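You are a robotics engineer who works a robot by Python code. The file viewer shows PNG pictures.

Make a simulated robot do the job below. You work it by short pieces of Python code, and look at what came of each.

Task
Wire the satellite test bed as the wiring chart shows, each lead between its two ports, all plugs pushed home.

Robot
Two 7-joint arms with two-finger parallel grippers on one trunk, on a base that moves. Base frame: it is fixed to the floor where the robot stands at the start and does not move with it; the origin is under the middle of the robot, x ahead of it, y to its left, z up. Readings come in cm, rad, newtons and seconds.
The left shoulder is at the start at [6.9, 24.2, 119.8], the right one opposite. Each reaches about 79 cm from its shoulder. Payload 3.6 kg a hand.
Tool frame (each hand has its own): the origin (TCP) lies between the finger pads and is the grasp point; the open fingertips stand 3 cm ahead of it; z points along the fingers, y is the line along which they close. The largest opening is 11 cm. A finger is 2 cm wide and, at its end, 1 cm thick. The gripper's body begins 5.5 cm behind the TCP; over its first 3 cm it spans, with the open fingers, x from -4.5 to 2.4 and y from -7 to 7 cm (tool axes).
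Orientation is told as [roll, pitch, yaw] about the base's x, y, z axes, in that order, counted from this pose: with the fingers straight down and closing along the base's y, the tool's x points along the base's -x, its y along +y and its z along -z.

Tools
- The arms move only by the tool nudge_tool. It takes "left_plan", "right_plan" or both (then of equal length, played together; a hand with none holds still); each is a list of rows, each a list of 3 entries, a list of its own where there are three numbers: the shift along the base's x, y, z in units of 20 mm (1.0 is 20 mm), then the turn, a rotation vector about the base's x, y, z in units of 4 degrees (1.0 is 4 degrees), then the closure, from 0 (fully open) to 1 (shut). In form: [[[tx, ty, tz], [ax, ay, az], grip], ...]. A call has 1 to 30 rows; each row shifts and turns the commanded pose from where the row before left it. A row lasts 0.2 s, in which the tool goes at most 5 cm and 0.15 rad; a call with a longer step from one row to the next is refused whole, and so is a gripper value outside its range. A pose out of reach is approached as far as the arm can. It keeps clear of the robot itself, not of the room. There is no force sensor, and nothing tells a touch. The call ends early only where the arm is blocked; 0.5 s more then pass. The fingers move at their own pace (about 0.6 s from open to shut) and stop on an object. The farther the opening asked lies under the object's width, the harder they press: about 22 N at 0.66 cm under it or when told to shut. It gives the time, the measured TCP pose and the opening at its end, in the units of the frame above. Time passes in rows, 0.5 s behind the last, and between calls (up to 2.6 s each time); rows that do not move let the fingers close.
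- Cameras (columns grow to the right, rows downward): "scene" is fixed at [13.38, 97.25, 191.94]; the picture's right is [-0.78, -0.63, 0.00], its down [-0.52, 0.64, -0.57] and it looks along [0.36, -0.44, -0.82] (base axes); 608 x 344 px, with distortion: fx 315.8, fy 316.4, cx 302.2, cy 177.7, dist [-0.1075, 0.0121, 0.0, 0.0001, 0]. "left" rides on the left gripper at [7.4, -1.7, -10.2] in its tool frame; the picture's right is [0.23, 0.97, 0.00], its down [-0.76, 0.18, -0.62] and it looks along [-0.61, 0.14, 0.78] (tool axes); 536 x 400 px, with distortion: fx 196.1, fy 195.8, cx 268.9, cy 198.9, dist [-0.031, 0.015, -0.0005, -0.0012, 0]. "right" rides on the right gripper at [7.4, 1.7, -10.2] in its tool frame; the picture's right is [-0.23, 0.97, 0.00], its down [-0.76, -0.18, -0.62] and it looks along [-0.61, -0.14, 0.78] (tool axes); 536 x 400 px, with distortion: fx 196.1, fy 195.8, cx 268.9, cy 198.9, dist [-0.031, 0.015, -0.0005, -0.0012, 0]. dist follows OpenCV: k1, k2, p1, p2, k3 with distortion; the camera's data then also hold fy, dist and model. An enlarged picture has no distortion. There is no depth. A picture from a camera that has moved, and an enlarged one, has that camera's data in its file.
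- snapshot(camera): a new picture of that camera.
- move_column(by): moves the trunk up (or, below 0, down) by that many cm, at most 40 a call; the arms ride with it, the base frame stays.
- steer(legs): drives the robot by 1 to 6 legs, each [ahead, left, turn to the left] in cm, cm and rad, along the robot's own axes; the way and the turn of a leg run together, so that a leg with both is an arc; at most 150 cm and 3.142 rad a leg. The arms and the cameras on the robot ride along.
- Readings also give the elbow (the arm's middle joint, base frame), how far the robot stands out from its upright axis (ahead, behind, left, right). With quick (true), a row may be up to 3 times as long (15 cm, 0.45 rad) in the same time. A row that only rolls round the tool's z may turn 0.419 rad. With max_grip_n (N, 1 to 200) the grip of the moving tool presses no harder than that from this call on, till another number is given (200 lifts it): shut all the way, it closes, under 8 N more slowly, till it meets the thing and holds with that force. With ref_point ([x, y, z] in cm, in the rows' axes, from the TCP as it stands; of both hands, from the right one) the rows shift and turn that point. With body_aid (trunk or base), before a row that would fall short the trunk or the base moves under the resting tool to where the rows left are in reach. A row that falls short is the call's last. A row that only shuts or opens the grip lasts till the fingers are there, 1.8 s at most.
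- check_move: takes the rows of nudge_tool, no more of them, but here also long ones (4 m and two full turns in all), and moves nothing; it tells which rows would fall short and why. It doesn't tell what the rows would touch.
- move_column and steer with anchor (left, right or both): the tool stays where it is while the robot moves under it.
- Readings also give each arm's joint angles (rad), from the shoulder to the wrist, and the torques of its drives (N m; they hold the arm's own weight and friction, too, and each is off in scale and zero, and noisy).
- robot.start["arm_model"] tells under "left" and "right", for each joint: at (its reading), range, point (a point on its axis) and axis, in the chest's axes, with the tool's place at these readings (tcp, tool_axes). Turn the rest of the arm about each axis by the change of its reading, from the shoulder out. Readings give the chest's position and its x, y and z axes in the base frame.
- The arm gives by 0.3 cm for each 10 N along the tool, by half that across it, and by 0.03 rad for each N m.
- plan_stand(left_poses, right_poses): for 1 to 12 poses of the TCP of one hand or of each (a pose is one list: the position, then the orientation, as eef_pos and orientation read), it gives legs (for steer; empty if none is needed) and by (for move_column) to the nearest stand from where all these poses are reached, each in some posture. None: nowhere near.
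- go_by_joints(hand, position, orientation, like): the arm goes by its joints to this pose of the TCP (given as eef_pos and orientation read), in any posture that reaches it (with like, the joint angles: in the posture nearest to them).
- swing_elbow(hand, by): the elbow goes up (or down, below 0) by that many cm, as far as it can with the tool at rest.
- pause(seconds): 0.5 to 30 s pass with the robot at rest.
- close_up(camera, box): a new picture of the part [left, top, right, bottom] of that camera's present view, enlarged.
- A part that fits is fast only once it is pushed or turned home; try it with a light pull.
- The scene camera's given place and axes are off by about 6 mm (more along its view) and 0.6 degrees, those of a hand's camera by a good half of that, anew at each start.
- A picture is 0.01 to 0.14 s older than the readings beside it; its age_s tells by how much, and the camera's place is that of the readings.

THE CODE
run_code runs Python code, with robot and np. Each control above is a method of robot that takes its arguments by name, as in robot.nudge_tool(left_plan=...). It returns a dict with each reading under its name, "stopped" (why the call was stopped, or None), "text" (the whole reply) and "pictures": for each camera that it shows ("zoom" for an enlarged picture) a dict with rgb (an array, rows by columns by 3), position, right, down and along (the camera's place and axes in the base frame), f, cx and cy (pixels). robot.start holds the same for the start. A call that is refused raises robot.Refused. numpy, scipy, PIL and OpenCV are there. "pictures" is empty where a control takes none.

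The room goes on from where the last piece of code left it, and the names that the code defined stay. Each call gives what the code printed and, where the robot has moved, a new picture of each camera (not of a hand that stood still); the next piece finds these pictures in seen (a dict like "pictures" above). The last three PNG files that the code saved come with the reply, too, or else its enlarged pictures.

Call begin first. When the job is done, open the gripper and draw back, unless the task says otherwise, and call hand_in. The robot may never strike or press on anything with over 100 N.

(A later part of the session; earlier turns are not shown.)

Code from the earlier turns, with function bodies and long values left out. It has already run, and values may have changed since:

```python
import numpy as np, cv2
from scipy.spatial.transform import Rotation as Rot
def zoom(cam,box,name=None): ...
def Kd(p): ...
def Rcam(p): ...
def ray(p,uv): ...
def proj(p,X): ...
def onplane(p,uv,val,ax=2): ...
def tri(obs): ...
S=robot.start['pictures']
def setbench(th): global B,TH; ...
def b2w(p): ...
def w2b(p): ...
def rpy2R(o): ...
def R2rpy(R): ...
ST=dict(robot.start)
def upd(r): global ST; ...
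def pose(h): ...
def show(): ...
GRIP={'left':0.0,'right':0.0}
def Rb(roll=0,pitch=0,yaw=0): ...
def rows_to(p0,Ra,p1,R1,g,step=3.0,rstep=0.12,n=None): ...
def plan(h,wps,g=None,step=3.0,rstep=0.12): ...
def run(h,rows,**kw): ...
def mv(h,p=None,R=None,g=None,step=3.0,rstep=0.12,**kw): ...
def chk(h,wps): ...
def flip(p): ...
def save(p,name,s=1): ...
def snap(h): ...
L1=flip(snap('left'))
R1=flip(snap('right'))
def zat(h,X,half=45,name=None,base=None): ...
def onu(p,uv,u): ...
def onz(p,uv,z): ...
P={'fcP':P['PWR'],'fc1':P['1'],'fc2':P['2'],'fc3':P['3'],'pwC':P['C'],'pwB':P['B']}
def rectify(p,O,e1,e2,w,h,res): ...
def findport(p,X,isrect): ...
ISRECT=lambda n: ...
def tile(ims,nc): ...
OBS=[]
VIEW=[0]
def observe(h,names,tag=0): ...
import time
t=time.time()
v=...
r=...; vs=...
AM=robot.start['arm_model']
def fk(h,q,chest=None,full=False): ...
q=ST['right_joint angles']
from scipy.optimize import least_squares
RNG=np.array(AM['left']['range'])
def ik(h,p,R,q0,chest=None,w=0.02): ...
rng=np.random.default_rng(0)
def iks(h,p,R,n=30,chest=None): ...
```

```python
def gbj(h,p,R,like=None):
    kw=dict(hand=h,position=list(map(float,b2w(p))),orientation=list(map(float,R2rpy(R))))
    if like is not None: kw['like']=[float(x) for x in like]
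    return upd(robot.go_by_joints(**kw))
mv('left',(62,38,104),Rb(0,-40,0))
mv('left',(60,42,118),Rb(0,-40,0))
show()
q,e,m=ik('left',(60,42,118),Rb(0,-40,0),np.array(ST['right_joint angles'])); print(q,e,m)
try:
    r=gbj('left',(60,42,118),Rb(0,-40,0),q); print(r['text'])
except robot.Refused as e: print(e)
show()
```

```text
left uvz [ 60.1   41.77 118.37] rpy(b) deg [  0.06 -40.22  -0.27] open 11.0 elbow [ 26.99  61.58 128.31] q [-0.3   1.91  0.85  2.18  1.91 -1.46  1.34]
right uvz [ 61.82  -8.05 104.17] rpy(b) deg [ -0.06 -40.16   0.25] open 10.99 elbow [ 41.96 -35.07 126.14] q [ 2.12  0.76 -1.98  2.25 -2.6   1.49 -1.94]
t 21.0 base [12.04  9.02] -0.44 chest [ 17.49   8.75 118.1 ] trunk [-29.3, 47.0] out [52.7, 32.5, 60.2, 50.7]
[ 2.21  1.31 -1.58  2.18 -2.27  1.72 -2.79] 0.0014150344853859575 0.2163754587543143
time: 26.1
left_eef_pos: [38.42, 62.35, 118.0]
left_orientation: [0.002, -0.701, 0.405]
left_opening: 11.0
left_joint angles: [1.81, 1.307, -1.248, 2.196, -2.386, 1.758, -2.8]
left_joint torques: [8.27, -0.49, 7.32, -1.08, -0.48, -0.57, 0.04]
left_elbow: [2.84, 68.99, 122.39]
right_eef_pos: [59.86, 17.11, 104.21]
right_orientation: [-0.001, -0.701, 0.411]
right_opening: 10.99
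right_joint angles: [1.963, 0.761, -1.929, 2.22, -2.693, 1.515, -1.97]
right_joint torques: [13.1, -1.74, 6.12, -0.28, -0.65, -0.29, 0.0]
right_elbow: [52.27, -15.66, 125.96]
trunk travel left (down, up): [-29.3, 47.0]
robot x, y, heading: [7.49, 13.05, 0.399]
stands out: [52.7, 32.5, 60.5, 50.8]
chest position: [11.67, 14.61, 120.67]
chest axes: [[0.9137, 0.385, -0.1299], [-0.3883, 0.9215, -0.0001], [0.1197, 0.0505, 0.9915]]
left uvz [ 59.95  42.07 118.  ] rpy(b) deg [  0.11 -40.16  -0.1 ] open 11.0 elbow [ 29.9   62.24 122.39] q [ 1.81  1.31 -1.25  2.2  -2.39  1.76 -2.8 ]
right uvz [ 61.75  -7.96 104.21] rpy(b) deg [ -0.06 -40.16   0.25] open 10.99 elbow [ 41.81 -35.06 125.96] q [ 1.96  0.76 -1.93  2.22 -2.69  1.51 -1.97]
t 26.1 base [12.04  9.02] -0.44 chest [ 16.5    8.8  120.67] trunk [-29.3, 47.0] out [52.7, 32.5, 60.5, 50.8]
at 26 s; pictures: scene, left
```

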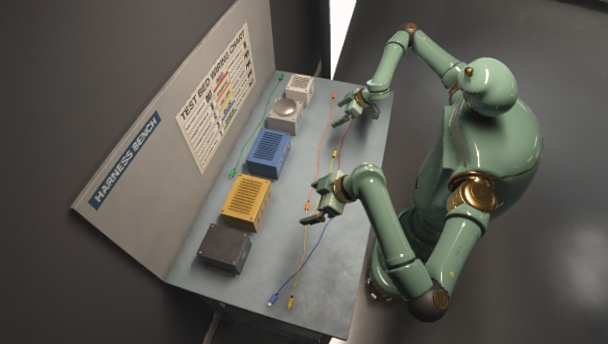

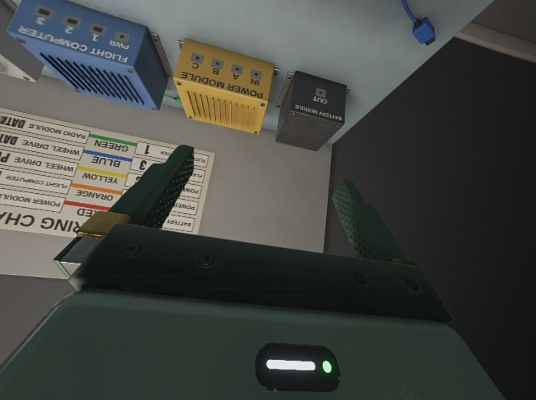

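```python
def upd(r):
    global ST
    ST={**ST,**{k:v for k,v in r.items() if k!='pictures'}}
    if r.get('stopped'): print('STOPPED:',r['stopped'])
    known=('time','left_','right_','trunk travel','robot x','stands out','chest ')
    r['odd']=[l for l in r['text'].split('\n') if not l.startswith(known) and 'joints allow a turn' not in l]
    for l in r['odd']: print('  !!',l)
    return r
def run(h,rows,**kw):
    r=None
    for i in range(0,len(rows),30):
        r=upd(robot.nudge_tool(**{h+'_plan':rows[i:i+30]},**kw))
        if r.get('stopped') or any('out of reach' in l for l in r['odd']): break
    GRIP[h]=rows[-1][2]
    return r
def brief(h):
    pp,RR=pose(h); print(h,w2b(pp),np.degrees(R2rpy(B.T@RR)),'open',ST[h+'_opening'],'q',np.array(ST[h+'_joint angles']))
vs=[]
for p,o,names in [((70,-22,96),(0,-35,0),['fc3','wdP','wdD','rad']),((69,-18,97),(0,-50,-25),['wdP','wdD','rad']),((69,-14,97),(-20,-35,0),['fc1','fc3','wdP','wdD','rad']),
                  ((69,-8,97),(20,-35,0),['fc1','fc3','wdP','wdD']),((70,-2,95),(0,-25,25),['fcP','fc1','fc3','wdP','wdD']),((72,5,95),(0,-35,0),['fcP','fc1','fc3','wdP','pwC']),((69,10,96),(0,-45,15),['fcP','fc1','fc3','pwB','pwC'])]:
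    r=mv('right',p,Rb(*o)); brief('right')
    vs+=observe('right',names)
mv('right',(62,-15,104),Rb(0,-40,0))
for p,o,names in [((68,44,98),(0,-40,-20),['bat','pwI','pwB','pwC','fcP']),((71,14,96),(0,-35,0),['pwB','pwC','fcP','fc1','fc3'])]:
    r=mv('left',p,Rb(*o)); brief('left')
    vs+=observe('left',names)
save(tile(vs,8),'a.png',0.8)
```

```text
right [ 70.21 -22.37  95.89] [  0.34 -35.07  -0.27] open 10.99 q [ 1.78  0.97 -1.96  1.77 -2.43  1.02 -2.33]
right [ 68.81 -18.01  97.03] [  0.06 -49.96 -25.19] open 10.99 q [ 2.06  0.59 -2.42  1.94 -2.86  1.4  -1.38]
right [ 68.97 -13.84  97.  ] [-19.77 -34.78  -0.04] open 10.99 q [ 2.1   0.42 -2.4   1.8  -2.44  1.32 -1.84]
right [69.26 -8.04 96.93] [ 19.6  -35.24   0.02] open 10.99 q [ 1.94  0.74 -2.17  1.83 -2.25  0.63 -1.98]
right [69.94 -2.03 94.98] [  0.   -24.92  25.11] open 10.99 q [ 1.96  0.39 -2.23  1.59 -1.9   0.81 -2.5 ]
right [71.93  5.15 94.95] [  0.29 -35.12  -0.1 ] open 10.99 q [ 1.95  0.12 -2.21  1.51 -2.27  1.05 -1.77]
right [68.84  9.97 96.06] [ -0.23 -44.63  15.2 ] open 10.99 q [ 1.98  0.1  -2.22  1.69 -2.6   1.   -1.6 ]
left [67.83 43.88 97.85] [ -0.06 -39.88 -19.8 ] open 11.0 q [ 1.48  1.26 -1.52  1.85 -2.15  0.89 -3.  ]
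left [70.93 14.15 96.13] [ -0.17 -34.89  -0.04] open 11.0 q [ 1.7   0.33 -1.81  1.61 -2.62  1.43 -2.07]
at 44 s; pictures: scene, right, left, a.png
```

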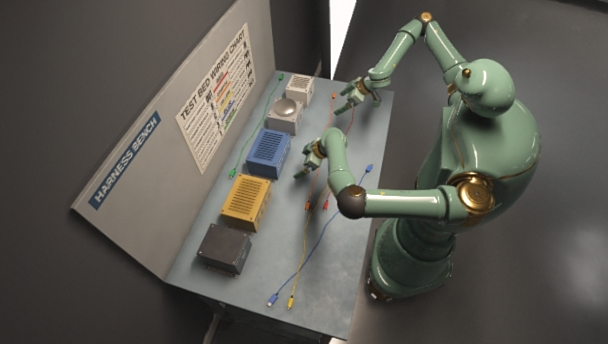

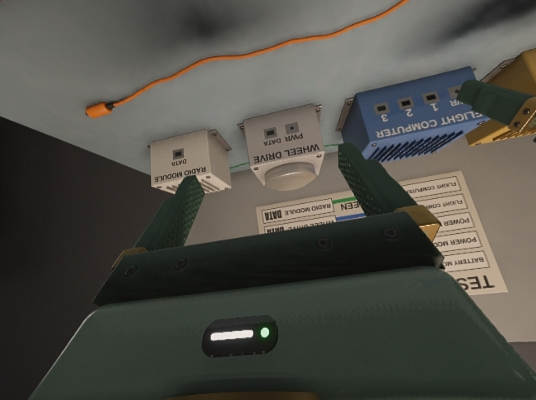

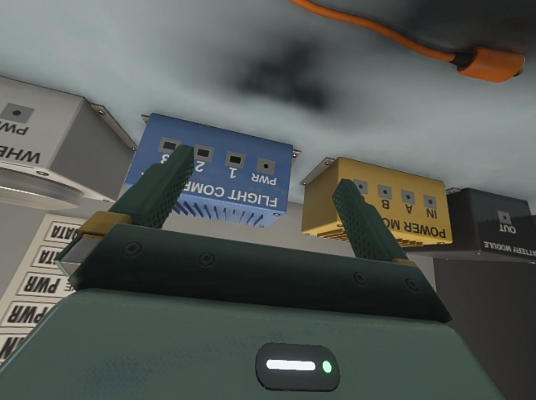

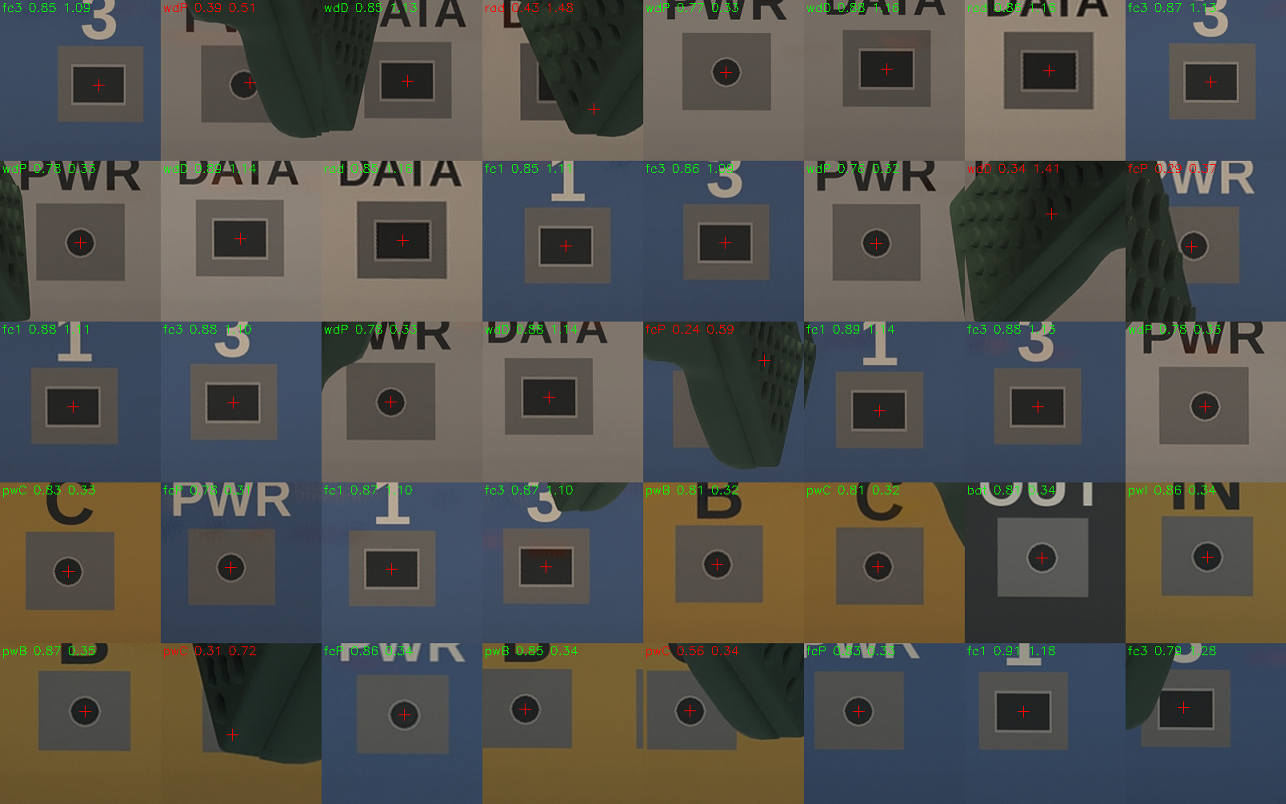

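```python
OBS=OBS[:-1]
for h in('left','right'):
    seenv=set()
    for o in OBS:
        if o['h']==h and o['view'] not in seenv:
            seenv.add(o['view']); c=o['cam']
            print(h,np.round(o['tR'].T@(c['position']-o['tp']),3),np.round(o['tR'].T@c['along']*100,2))
def corr(c,dx):
    "dx: shift (cam axes, cm), rot (cam axes, rad) for an upright (flipped) hand picture"
    R=Rcam(c); q=dict(c); q['position']=np.array(c['position'])+R.T@dx[:3]
    Rn=Rot.from_rotvec(dx[3:6]).as_matrix().T@R
    q['right'],q['down'],q['along']=Rn
    if len(dx)>6:
        q['f']=c['f']*(1+dx[6]); q['fy']=c.get('fy',c['f'])*(1+dx[6])
    return q
def pin(c,X):
    Xc=Rcam(c)@(X-c['position']); return np.array([c['cx']+c['f']*Xc[0]/Xc[2],c['cy']+c.get('fy',c['f'])*Xc[1]/Xc[2]])
def bundle(OBS,sp=0.05,sr=0.002,sf=1e-5,verbose=True):
    names=list(P); views=sorted({o['view'] for o in OBS}); nP=3*len(names)
    def unpack(x):
        Pn={n:x[3*i:3*i+3] for i,n in enumerate(names)}
        M={'left':x[nP:nP+7],'right':x[nP+7:nP+14]}
        V={v:x[nP+14+6*i:nP+20+6*i] for i,v in enumerate(views)}
        return Pn,M,V
    def f(x):
        Pn,M,V=unpack(x); r=[]
        for o in OBS:
            c=corr(o['cam'],M[o['h']]); v=V[o['view']]
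            X=b2w(Pn[o['n']]); X=o['tp']+Rot.from_rotvec(v[3:]).apply(X-o['tp'])+v[:3]
            r+=list((pin(c,X)-o['uv'])/0.7)
        for h in M: r+=list(M[h]/np.array([.3,.3,.3,.006,.006,.006,sf]))
        for v in V: r+=list(V[v]/np.array([sp]*3+[sr]*3))
        for n in names: r+=list((Pn[n]-P[n])/3)
        return np.array(r)
    x0=np.r_[np.concatenate([P[n] for n in names]),np.zeros(14+6*len(views))]
    s=least_squares(f,x0,x_scale='jac',loss='soft_l1',f_scale=2.5)
    Pn,M,V=unpack(s.x); cov=np.linalg.inv(s.jac.T@s.jac); sd=np.sqrt(np.diag(cov))
    if verbose:
        print('cost',s.cost,'rms px',np.sqrt(np.mean((s.fun[:2*len(OBS)]*.7)**2)),'max',np.abs(s.fun[:2*len(OBS)]*.7).max())
        for i,n in enumerate(names): print(n,Pn[n],sd[3*i:3*i+3])
        for j,h in enumerate(M): print(h,M[h][:3],np.degrees(M[h][3:6]),round(M[h][6]*100,2),'sd',sd[nP+7*j:nP+7*j+3],np.degrees(sd[nP+7*j+3:nP+7*j+6]))
        A=np.array(list(V.values())); print('view rms',A[:,:3].std(0),np.degrees(A[:,3:].std(0)))
    return Pn,M,V
Pn,M,V=bundle(OBS)
Pn2,M2,V2=bundle(OBS,sf=0.02)
```

```text
left [  7.62  -1.83 -10.15] [-60.68  14.24  78.2 ]
left [  7.42  -1.79 -10.05] [-60.67  14.04  78.24]
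left [  7.54  -1.7  -10.22] [-60.71  14.29  78.17]
left [  7.5   -1.63 -10.12] [-60.59  14.11  78.29]
left [  7.36  -1.89 -10.16] [-60.77  14.2   78.13]
left [  7.36  -1.72 -10.09] [-60.76  14.46  78.09]
left [  7.49  -1.79 -10.11] [-60.78  14.11  78.14]
left [  7.33  -1.84 -10.21] [-60.5   14.45  78.3 ]
left [  7.34  -1.89 -10.2 ] [-60.73  14.18  78.17]
right [  7.43   1.67 -10.11] [-60.8  -14.13  78.13]
right [  7.38   1.63 -10.05] [-60.48 -14.49  78.32]
right [  7.25   1.62 -10.24] [-60.84 -13.95  78.13]
right [  7.39   1.7  -10.06] [-60.68 -14.31  78.18]
right [  7.41   1.73 -10.16] [-60.8  -14.17  78.11]
right [  7.43   1.86 -10.18] [-60.62 -14.32  78.23]
right [  7.47   1.61 -10.15] [-60.46 -14.05  78.4 ]
right [ 7.44  1.62 -9.84] [-60.7  -13.95  78.24]
cost 33.517992643180975 rms px 0.16619163599954626 max 0.702677158679478
fcP [80.93 14.49 89.09] [0.08 0.07 0.09]
fc1 [80.9  10.69 89.1 ] [0.08 0.07 0.09]
fc2 [80.89  6.89 89.1 ] [0.08 0.07 0.09]
fc3 [80.85  3.1  89.11] [0.08 0.07 0.09]
pwC [81.03 27.57 89.05] [0.08 0.07 0.09]
pwB [81.06 31.36 89.04] [0.08 0.08 0.1 ]
pwA [81.64 35.13 88.73] [2.62 0.1  1.47]
pwI [81.1  38.94 89.03] [0.09 0.08 0.1 ]
bat [81.3  52.74 88.96] [0.12 0.08 0.11]
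wdP [ 80.71 -11.81  89.17] [0.11 0.07 0.1 ]
wdD [ 80.74 -15.64  89.15] [0.11 0.08 0.1 ]
rad [ 80.55 -33.27  89.23] [0.24 0.22 0.16]
left [0.18 0.3  0.09] [ 0.05 -0.39 -0.18] 0.0 sd [0.08 0.1  0.06] [0.14 0.1  0.08]
right [-0.18 -0.21 -0.5 ] [-0.04 -0.23 -0.08] -0.0 sd [0.07 0.11 0.06] [0.15 0.11 0.08]
view rms [0.05 0.04 0.05] [0.04 0.05 0.06]
cost 31.65623907100264 rms px 0.17798079877222142 max 0.82521168079262
fcP [80.94 14.46 89.07] [0.08 0.07 0.09]
fc1 [80.92 10.67 89.08] [0.08 0.07 0.09]
fc2 [80.91  6.87 89.08] [0.08 0.07 0.1 ]
fc3 [80.88  3.07 89.09] [0.09 0.07 0.09]
pwC [81.03 27.55 89.04] [0.08 0.08 0.1 ]
pwB [81.05 31.34 89.04] [0.08 0.08 0.1 ]
pwA [81.63 35.11 88.72] [2.62 0.1  1.47]
pwI [81.08 38.92 89.03] [0.09 0.08 0.1 ]
bat [81.3  52.71 88.95] [0.12 0.09 0.11]
wdP [ 80.72 -11.86  89.15] [0.11 0.08 0.1 ]
wdD [ 80.75 -15.69  89.13] [0.11 0.08 0.1 ]
rad [ 80.58 -33.39  89.19] [0.24 0.23 0.16]
left [0.22 0.31 0.02] [ 0.02 -0.42 -0.18] 0.35 sd [0.08 0.1  0.12] [0.15 0.1  0.08]
right [-0.12 -0.16 -0.3 ] [ 0.05 -0.27 -0.08] -0.84 sd [0.08 0.11 0.12] [0.16 0.12 0.08]
view rms [0.05 0.04 0.05] [0.04 0.05 0.05]
at 44 s; pictures: none, as the robot has not moved
```

```python
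_=bundle(OBS,sp=0.002,sr=0.0001,sf=0.02)
_=bundle(OBS,sp=0.1,sr=0.002,sf=0.02)
```

```text
cost 458.0269548123871 rms px 2.3916914453863742 max 8.926011223499358
fcP [81.   14.34 88.89] [0.03 0.03 0.03]
fc1 [81.01 10.55 88.89] [0.03 0.03 0.03]
fc2 [80.94  6.78 88.92] [0.04 0.03 0.03]
fc3 [80.92  2.96 88.9 ] [0.03 0.03 0.03]
pwC [81.07 27.43 88.87] [0.03 0.03 0.03]
pwB [81.11 31.22 88.87] [0.03 0.03 0.03]
pwA [81.58 34.95 88.62] [2.62 0.06 1.47]
pwI [80.92 38.84 88.96] [0.03 0.03 0.03]
bat [81.16 52.53 88.88] [0.05 0.04 0.04]
wdP [ 80.65 -11.94  89.05] [0.04 0.03 0.03]
wdD [ 80.93 -15.83  88.9 ] [0.05 0.03 0.03]
rad [ 80.   -32.86  89.3 ] [0.19 0.19 0.1 ]
left [ 0.4   0.33 -0.37] [-0.28 -0.59 -0.16] 2.24 sd [0.03 0.04 0.05] [0.05 0.05 0.02]
right [-0.04 -0.14 -0.3 ] [-0.2  -0.17 -0.06] -0.29 sd [0.03 0.04 0.05] [0.07 0.04 0.02]
view rms [0. 0. 0.] [0. 0. 0.]
cost 13.928532088485346 rms px 0.10745386204315893 max 0.4200009232110346
fcP [80.97 14.48 89.07] [0.12 0.11 0.14]
fc1 [80.94 10.69 89.08] [0.12 0.11 0.14]
fc2 [80.93  6.88 89.08] [0.12 0.11 0.14]
fc3 [80.9   3.08 89.09] [0.13 0.11 0.14]
pwC [81.07 27.57 89.05] [0.12 0.11 0.14]
pwB [81.1  31.37 89.04] [0.12 0.12 0.14]
pwA [81.65 35.15 88.75] [2.62 0.14 1.47]
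pwI [81.13 38.96 89.04] [0.14 0.12 0.15]
bat [81.3  52.74 88.99] [0.18 0.14 0.16]
wdP [ 80.74 -11.85  89.14] [0.15 0.12 0.15]
wdD [ 80.74 -15.67  89.13] [0.16 0.12 0.15]
rad [ 80.57 -33.36  89.19] [0.28 0.27 0.2 ]
left [0.18 0.29 0.09] [ 0.05 -0.4  -0.14] 0.12 sd [0.12 0.15 0.15] [0.16 0.14 0.11]
right [-0.15 -0.14 -0.34] [ 0.09 -0.22 -0.05] -0.69 sd [0.12 0.15 0.16] [0.17 0.15 0.11]
view rms [0.06 0.05 0.06] [0.03 0.02 0.03]
at 44 s; pictures: none, as the robot has not moved
```

```python
Pn,M,V=bundle(OBS,sp=0.07,sr=0.0015,sf=0.003,verbose=False)
PW={n:b2w(Pn[n]) for n in Pn}
setbench(np.radians(22.85))
P={n:w2b(PW[n]) for n in PW}; P['pwA']=(P['pwI']+P['pwB'])/2
for n in P: print(n,P[n])
print(M)
def cam(h):
    p=snap(h)
    return p if h=='scene' else corr(flip(p),M[h])
def zc(h,X,half=45,name=None,base=None):
    z=zat(h,X,half,None,base)
    if h!='scene': z=corr(z,M[h])
    if name: save(z,name)
    return z
def grid(im,step=50):
    im=im.copy()
    for x in range(0,im.shape[1],step):
        cv2.line(im,(x,0),(x,6),(255,255,0),1); cv2.putText(im,str(x),(x+2,16),0,0.35,(255,255,0),1)
    for y in range(0,im.shape[0],step):
        cv2.line(im,(0,y),(6,y),(255,255,0),1); cv2.putText(im,str(y),(8,y+4),0,0.35,(255,255,0),1)
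    return im
mv('left',(66,27,97),Rb(0,-20,0)); brief('left')
La=cam('left'); save(La,'a.png',2)
Za=zc('left',(65,26,86),70,'b.png')
z=zc('left',(80.5,22,85.5),70,'c.png'); Zb=z
```

```text
fcP [80.83 15.14 89.08]
fc1 [80.83 11.34 89.09]
fc2 [80.85  7.54 89.09]
fc3 [80.84  3.74 89.1 ]
pwC [80.82 28.23 89.05]
pwB [80.82 32.02 89.04]
pwA [80.81 35.81 89.04]
pwI [80.79 39.6  89.04]
bat [80.85 53.38 88.99]
wdP [ 80.83 -11.18  89.15]
wdD [ 80.86 -15.    89.14]
rad [ 80.84 -32.66  89.19]
{'left': array([ 0.17,  0.3 ,  0.09,  0.  , -0.01, -0.  ,  0.  ]), 'right': array([-0.18, -0.17, -0.45,  0.  , -0.  , -0.  , -0.  ])}
left [66.26 26.88 96.88] [  0.06 -20.17  -0.1 ] open 11.0 q [ 1.77  0.69 -1.82  1.81 -2.32  1.44 -2.35]
at 45 s; pictures: scene, left, a.png, b.png, c.png
```

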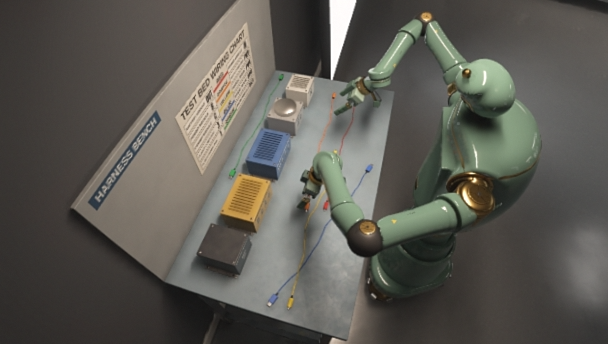

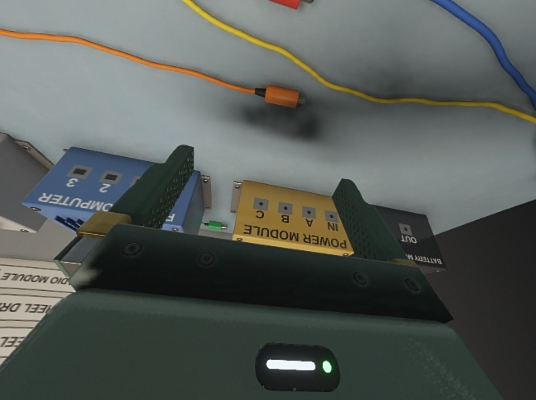

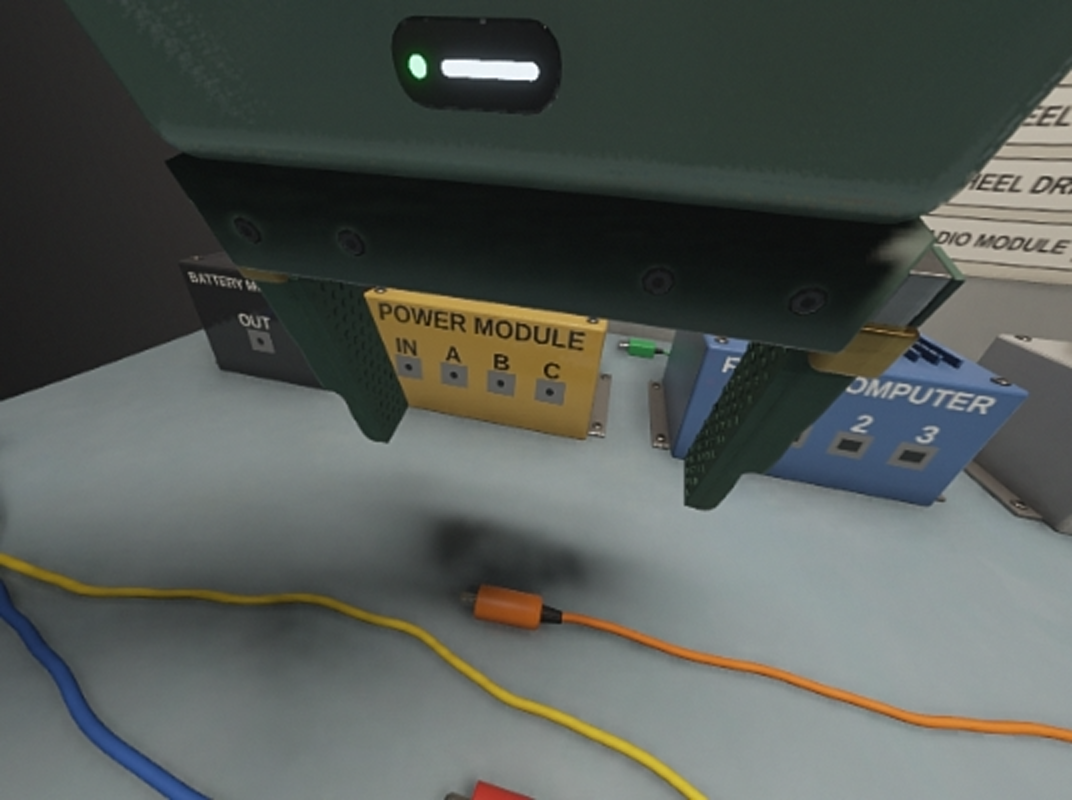

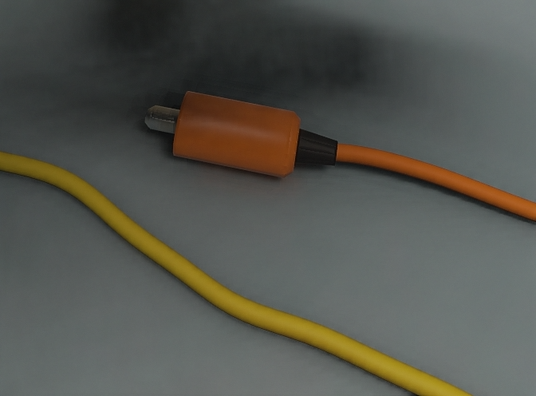

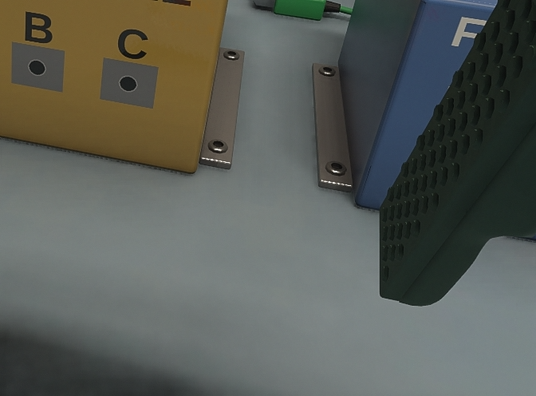

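```python
UF=80.83
print('box bottom',onu(Zb,(100,155),UF),onu(Zb,(190,173),UF),onu(Zb,(372,209),UF),'C',onu(Zb,(128,83),UF),'B',onu(Zb,(36,67),UF))
L1c=corr(L1,M['left']);R1c=corr(R1,M['right'])
for n,p,pts in [('bat',L1c,[(343,420),(457,441),(450,537),(342,510)]),('pw',L1c,[(513,458),(722,505),(700,599),(499,549)]),('fc',R1c,[(200,540),(428,492),(445,589),(232,636)]),('wd',R1c,[(505,478),(650,451),(656,541),(524,570)]),('rad',R1c,[(720,432),(831,414),(831,499),(724,522)])]:
    print(n,[onu(p,np.array(a)/2-.25,UF) for a in pts])
def topview(p,c,w,h,res,z,step=1):
    "picture: up = +u, left = +v"
    im,G,uv=rectify(p,(c[0],c[1],z),(0,-1,0),(-1,0,0),w,h,res)
    im=im.copy()
    for v in np.arange(np.ceil((c[1]-w)/step)*step,c[1]+w,step):
        x=int(round((c[1]+w-v)/res)); cv2.line(im,(x,0),(x,8),(255,255,0),1); cv2.putText(im,f'{v:g}',(x-8,20),0,0.38,(255,255,0),1)
    for u in np.arange(np.ceil((c[0]-h)/step)*step,c[0]+h,step):
        y=int(round((c[0]+h-u)/res)); cv2.line(im,(0,y),(8,y),(255,255,0),1); cv2.putText(im,f'{u:g}',(10,y+4),0,0.38,(255,255,0),1)
    return im
save(topview(Za,(66,26),5,3,0.0125,85.9),'a.png')
save(topview(S['scene'],(72,10),63,36,0.1,85.3,5),'b.png')
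```

```text
box bottom [80.83 29.03 85.46] [80.83 25.17 85.44] [80.83 17.77 85.42] C [80.83 28.19 89.18] B [80.83 31.99 89.16]
bat [array([80.83, 58.92, 94.55]), array([80.83, 47.6 , 94.84]), array([80.83, 47.29, 85.42]), array([80.83, 58.65, 85.33])]
pw [array([80.83, 42.42, 94.38]), array([80.83, 25.15, 94.11]), array([80.83, 24.83, 85.43]), array([80.83, 42.52, 85.46])]
fc [array([80.83, 17.87, 94.42]), array([80.83, -0.01, 94.64]), array([80.83,  0.39, 85.4 ]), array([80.83, 18.06, 85.54])]
wd [array([80.83, -6.5 , 94.52]), array([ 80.83, -19.64,  94.3 ]), array([ 80.83, -19.46,  85.28]), array([80.83, -6.75, 85.48])]
rad [array([ 80.83, -26.57,  94.74]), array([ 80.83, -38.37,  94.27]), array([ 80.83, -38.49,  85.26]), array([ 80.83, -26.54,  85.56])]
at 45 s; pictures: a.png, b.png
```

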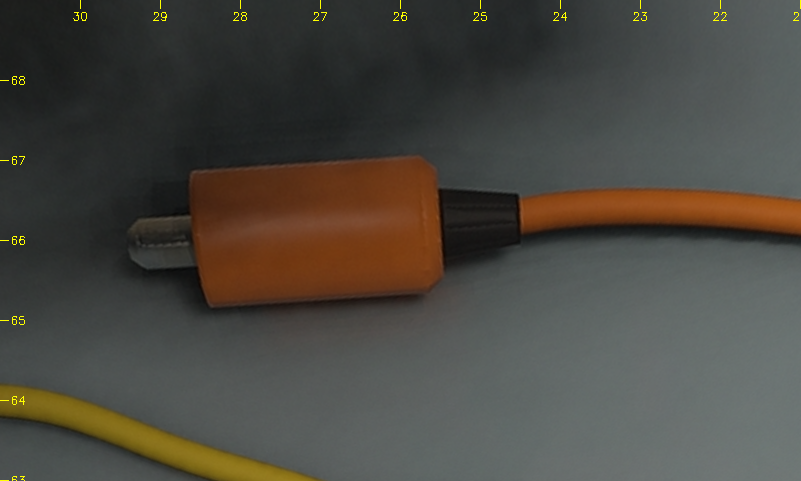

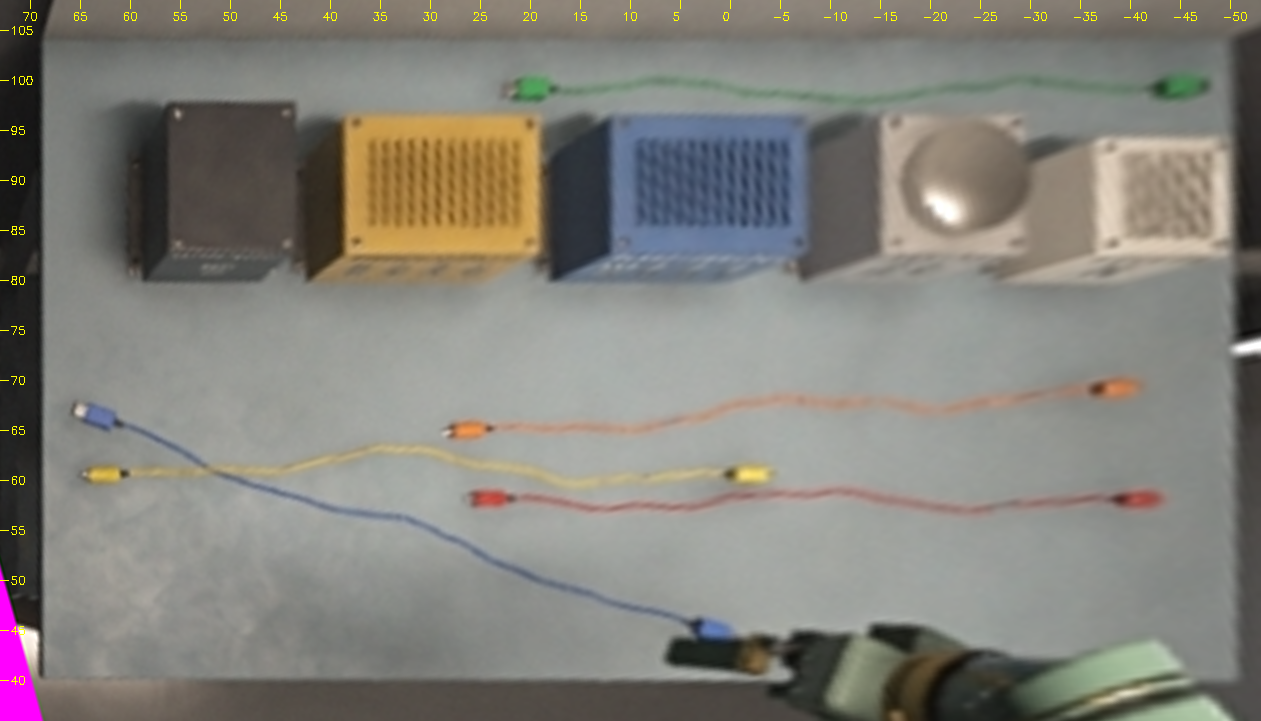

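```python
ZT=85.35
def g_for(w): return float(np.clip(1-w/11.0,0,1))
def grip(h,w,n=1,**kw):
    g=g_for(w); return run(h,[[[0,0,0],[0,0,0],g]]*n,**kw)
mv('left',(66,18,98),Rb(0,0,0),g=g_for(3.5)); brief('left')
mv('right',(58,-8,102),Rb(0,-35,50)); brief('right')
Ra=cam('right'); save(Ra,'a.png',2)
z=zoom('scene',[340,130,520,320],'b.png')
La=cam('left'); save(La,'c.png',2)
```

```text
left [65.77 18.05 98.15] [ 0.   -0.17  0.01] open 3.47 q [ 1.79  0.35 -1.79  1.42 -1.97  1.68 -2.6 ]
right [ 58.18  -7.81 102.12] [  0.34 -34.66  49.86] open 10.99 q [ 2.21  0.97 -2.22  2.2  -1.91  0.75 -2.93]
at 49 s; pictures: scene, right, left, a.png, b.png, c.png
```

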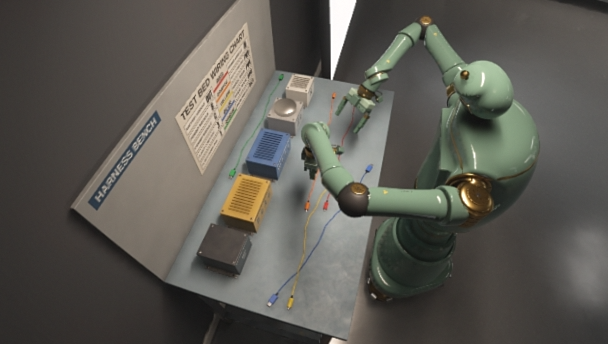

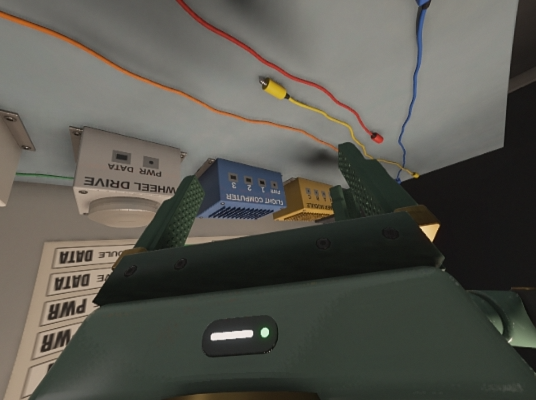

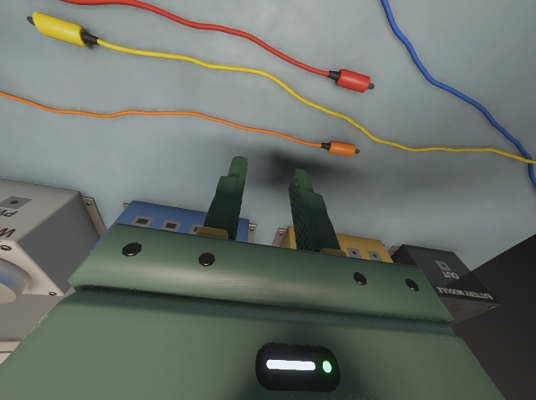

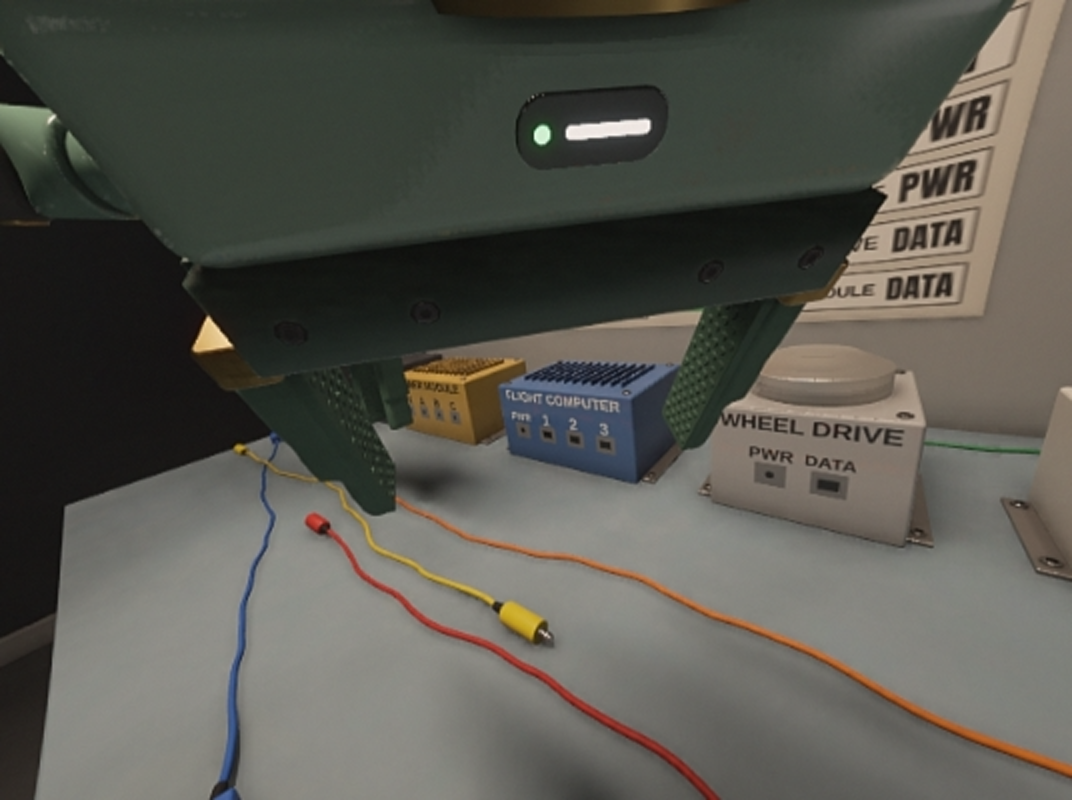

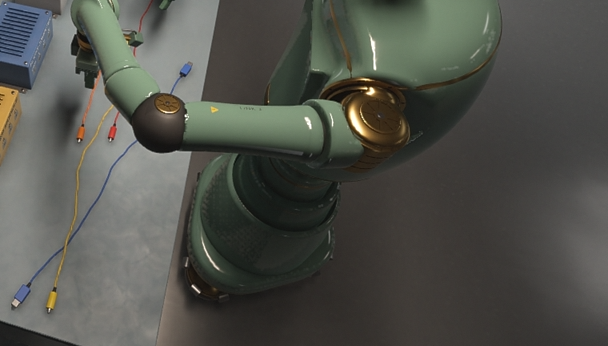

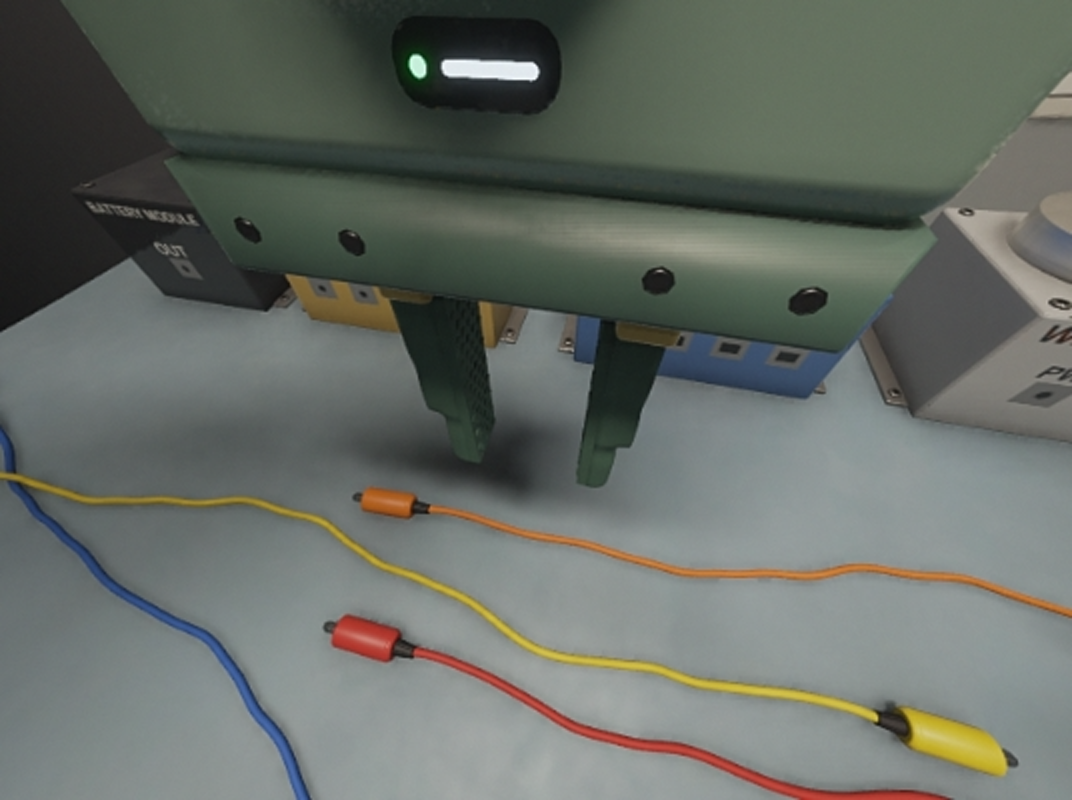

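```python
MOUNT={}
def nominal(h):
    s=1 if h=='right' else -1
    pos=np.mean([o['tR'].T@(o['cam']['position']-o['tp']) for o in OBS if o['h']==h],0)
    Rr=np.mean([Rcam(o['cam'])@o['tR'] for o in OBS if o['h']==h],0); u,_,vt=np.linalg.svd(Rr)
    return pos,u@vt
for h in('left','right'):
    pos,Rr=nominal(h); pos=np.array([7.4,1.7 if h=='right' else -1.7,-10.15])
    c=corr(dict(position=pos,right=Rr[0],down=Rr[1],along=Rr[2],f=1),M[h]); MOUNT[h]=(c['position'],Rcam(c)); print(h,MOUNT[h])
def intool(p,h):
    q=dict(p); q['position']=MOUNT[h][0]; q['right'],q['down'],q['along']=MOUNT[h][1]; return q
Lt=intool(La,'left')
for n,uv,val,ax in [('tipR',(577,483),3,2),('tipL',(482,461),3,2),('tipR y',(577,483),-1.735,1),('tipL y',(482,461),1.735,1),('tipLfar',(495,425),1.735,1),('rail',(165,160),2.4,0),('rail',(935,238),2.4,0),('rail low',(232,268),2.4,0),('rail low',(848,352),2.4,0),('body',(62,2),2.4,0),('step',(428,405),1,0),('step',(630,447),1,0),('root',(390,300),1,0),('root',(665,347),1,0)]:
    print(n,onplane(Lt,np.array(uv)/2-.25,val,ax))
mv('right',(56,-12,104),Rb(0,-60,30)); brief('right')
Ra=cam('right'); save(Ra,'a.png',2)
mv('right',(52,-18,104),Rb(0,-10,-90)); brief('right')
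Ra2=cam('right'); save(Ra2,'b.png',2)
```

```text
left (array([ 7.54, -1.91, -9.89]), array([[-0.23, -0.97,  0.  ],
       [ 0.76, -0.18,  0.62],
       [-0.61,  0.15,  0.78]]))
right (array([  7.5 ,   1.91, -10.61]), array([[ 0.22, -0.97,  0.  ],
       [ 0.76,  0.18,  0.62],
       [-0.61, -0.14,  0.78]]))
tipR [ 0.87 -1.88  3.  ]
tipL [0.8  1.74 3.  ]
tipR y [-32.13  -1.74  66.75]
tipL y [0.8  1.74 2.99]
tipLfar [-0.88  1.74  2.97]
rail [ 2.4   5.23 -7.58]
rail [ 2.4  -5.35 -7.59]
rail low [ 2.4   5.37 -5.68]
rail low [ 2.4  -5.47 -5.82]
body [ 2.4   5.09 -9.21]
step [ 1.    3.08 -0.27]
step [ 1.   -3.19 -0.14]
root [ 1.    3.13 -4.26]
root [ 1.   -3.18 -4.12]
right [ 55.95 -11.73 103.81] [ -0.29 -58.67  31.52] open 10.99 q [ 1.66  1.36 -1.76  2.51 -2.85  0.82 -2.28]
  !! right hand out of reach, approached as far as the arm can: row 1 (row 1: joint 4, 5 at its end (1 is at the shoulder); short by 0.3 cm and 0.087 rad)
right [ 56.08 -11.97 103.73] [  1.03 -58.16  28.95] open 10.99 q [ 1.58  1.36 -1.68  2.51 -2.85  0.86 -2.29]
at 51 s; pictures: scene, right, a.png, b.png
```

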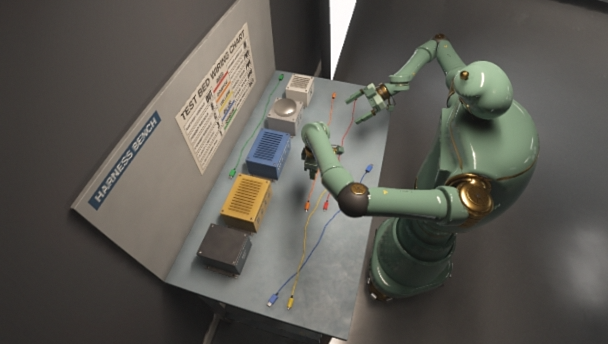

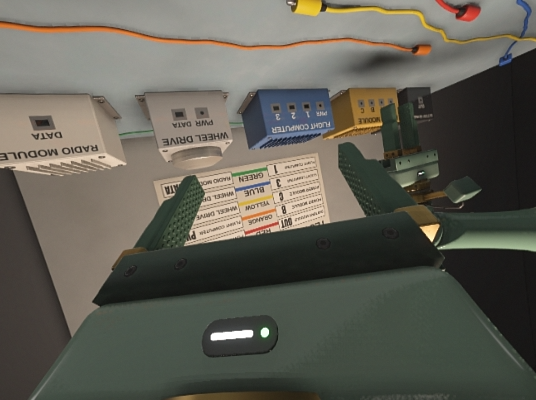

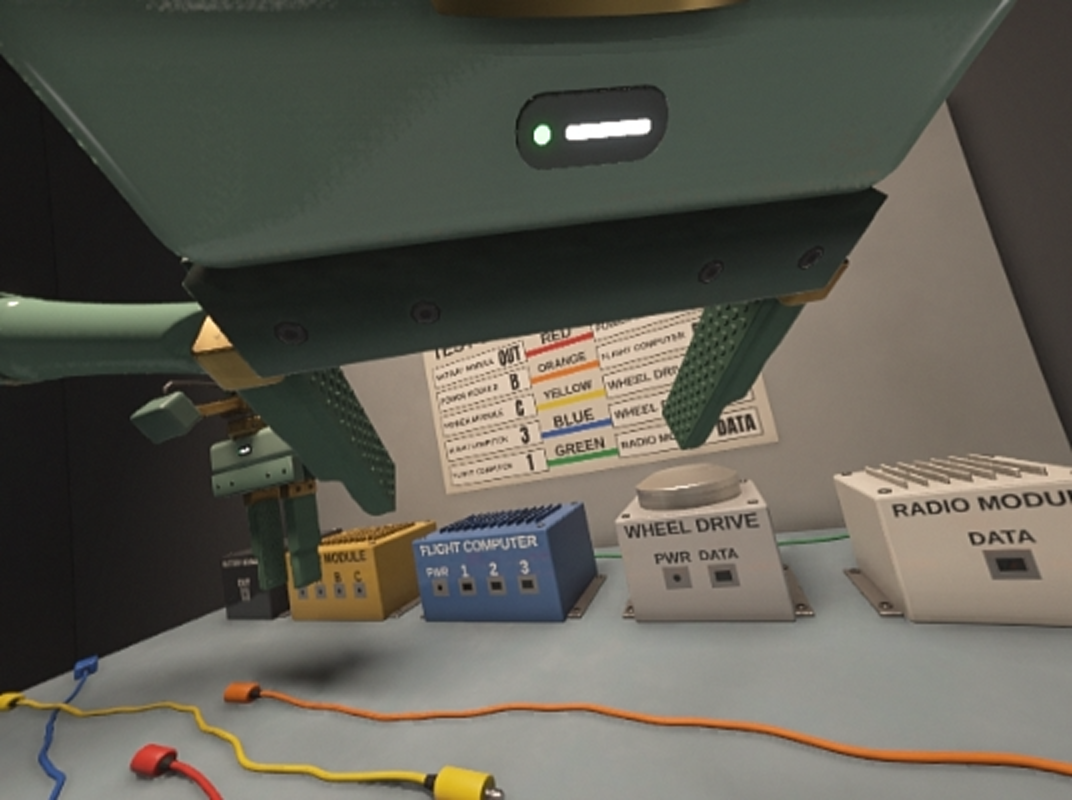

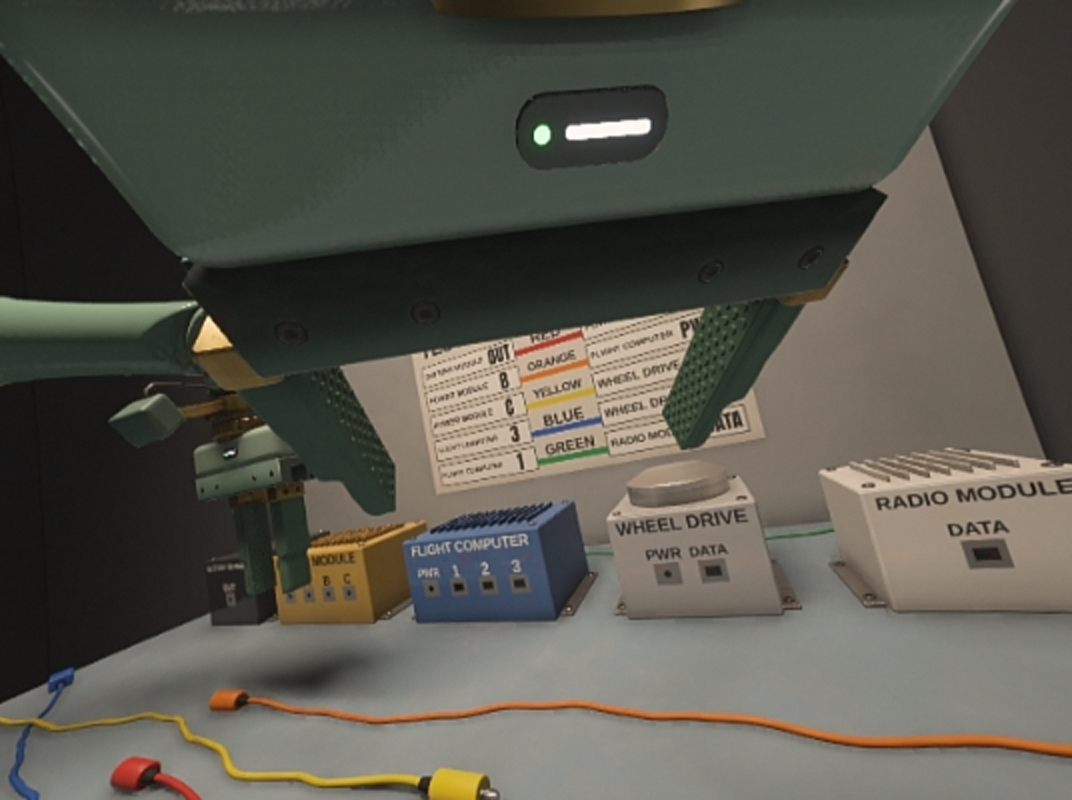

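```python
zc('right',(64,18,104),70,'a.png')
mv('right',(60,-14,104),Rb(0,-25,20)); brief('right')
mv('right',(56,-20,104),Rb(0,-10,-20)); brief('right')
mv('right',(52,-22,104),Rb(0,-10,-90)); brief('right')
Ra2=cam('right'); save(Ra2,'b.png',2)
show()
```

```text
right [ 60.07 -14.12 103.94] [ -0.11 -25.04  20.24] open 10.99 q [ 1.87  1.06 -1.69  2.16 -2.22  1.46 -2.77]
right [ 55.96 -19.89 104.03] [  0.17  -9.97 -20.5 ] open 10.99 q [ 1.92  1.1  -1.72  2.13 -2.22  1.84 -2.35]
right [ 51.76 -21.91 104.06] [ -0.4  -10.14 -89.94] open 10.99 q [ 1.86  1.12 -1.64  2.16 -2.32  2.17 -1.29]
left uvz [65.93 18.05 98.12] rpy(b) deg [ 0.11 -0.11  0.01] open 3.47 elbow [ 48.69  41.49 121.86] q [ 1.8   0.35 -1.79  1.42 -1.97  1.68 -2.6 ]
right uvz [ 51.76 -21.91 104.06] rpy(b) deg [ -0.4  -10.14 -89.94] open 10.99 elbow [ 34.93 -41.97 121.91] q [ 1.86  1.12 -1.64  2.16 -2.32  2.17 -1.29]
t 56.8 base [11.97  9.12] 0.01 chest [ 16.85   8.88 120.03] trunk [-31.4, 44.9] out [59.6, 32.5, 39.4, 57.5]
at 57 s; pictures: scene, right, a.png, b.png
```

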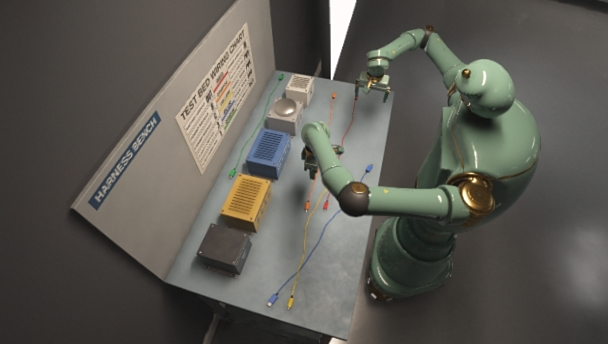

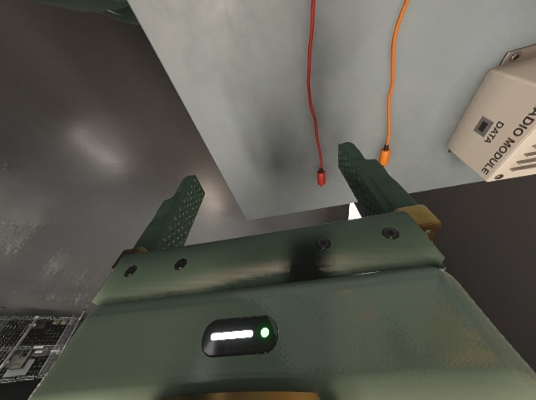

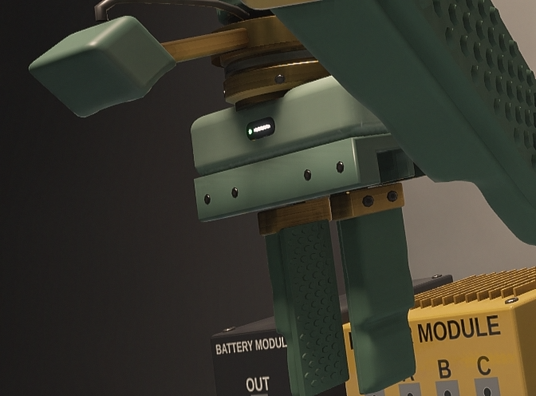

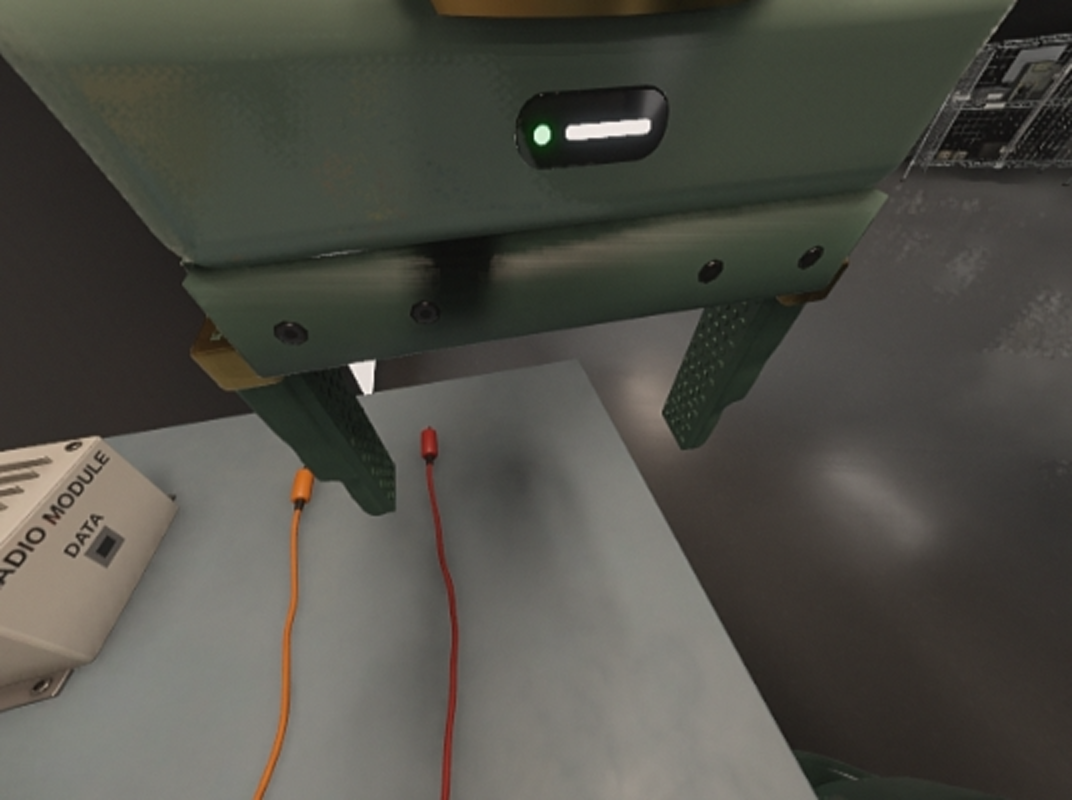

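```python
chk('right',[((46,-20,104),Rb(0,-10,-170))])
mv('right',(46,-20,104),Rb(0,-10,-170)); brief('right')
Ra3=cam('right'); save(Ra3,'a.png',2)
```

```text
right 10 every row is in reach
right [ 46.1  -20.06 103.85] [   0.06   -9.91 -170.04] open 10.99 q [ 1.59  1.19 -1.34  2.26 -2.2   2.27  0.1 ]
at 60 s; pictures: scene, right, a.png
```

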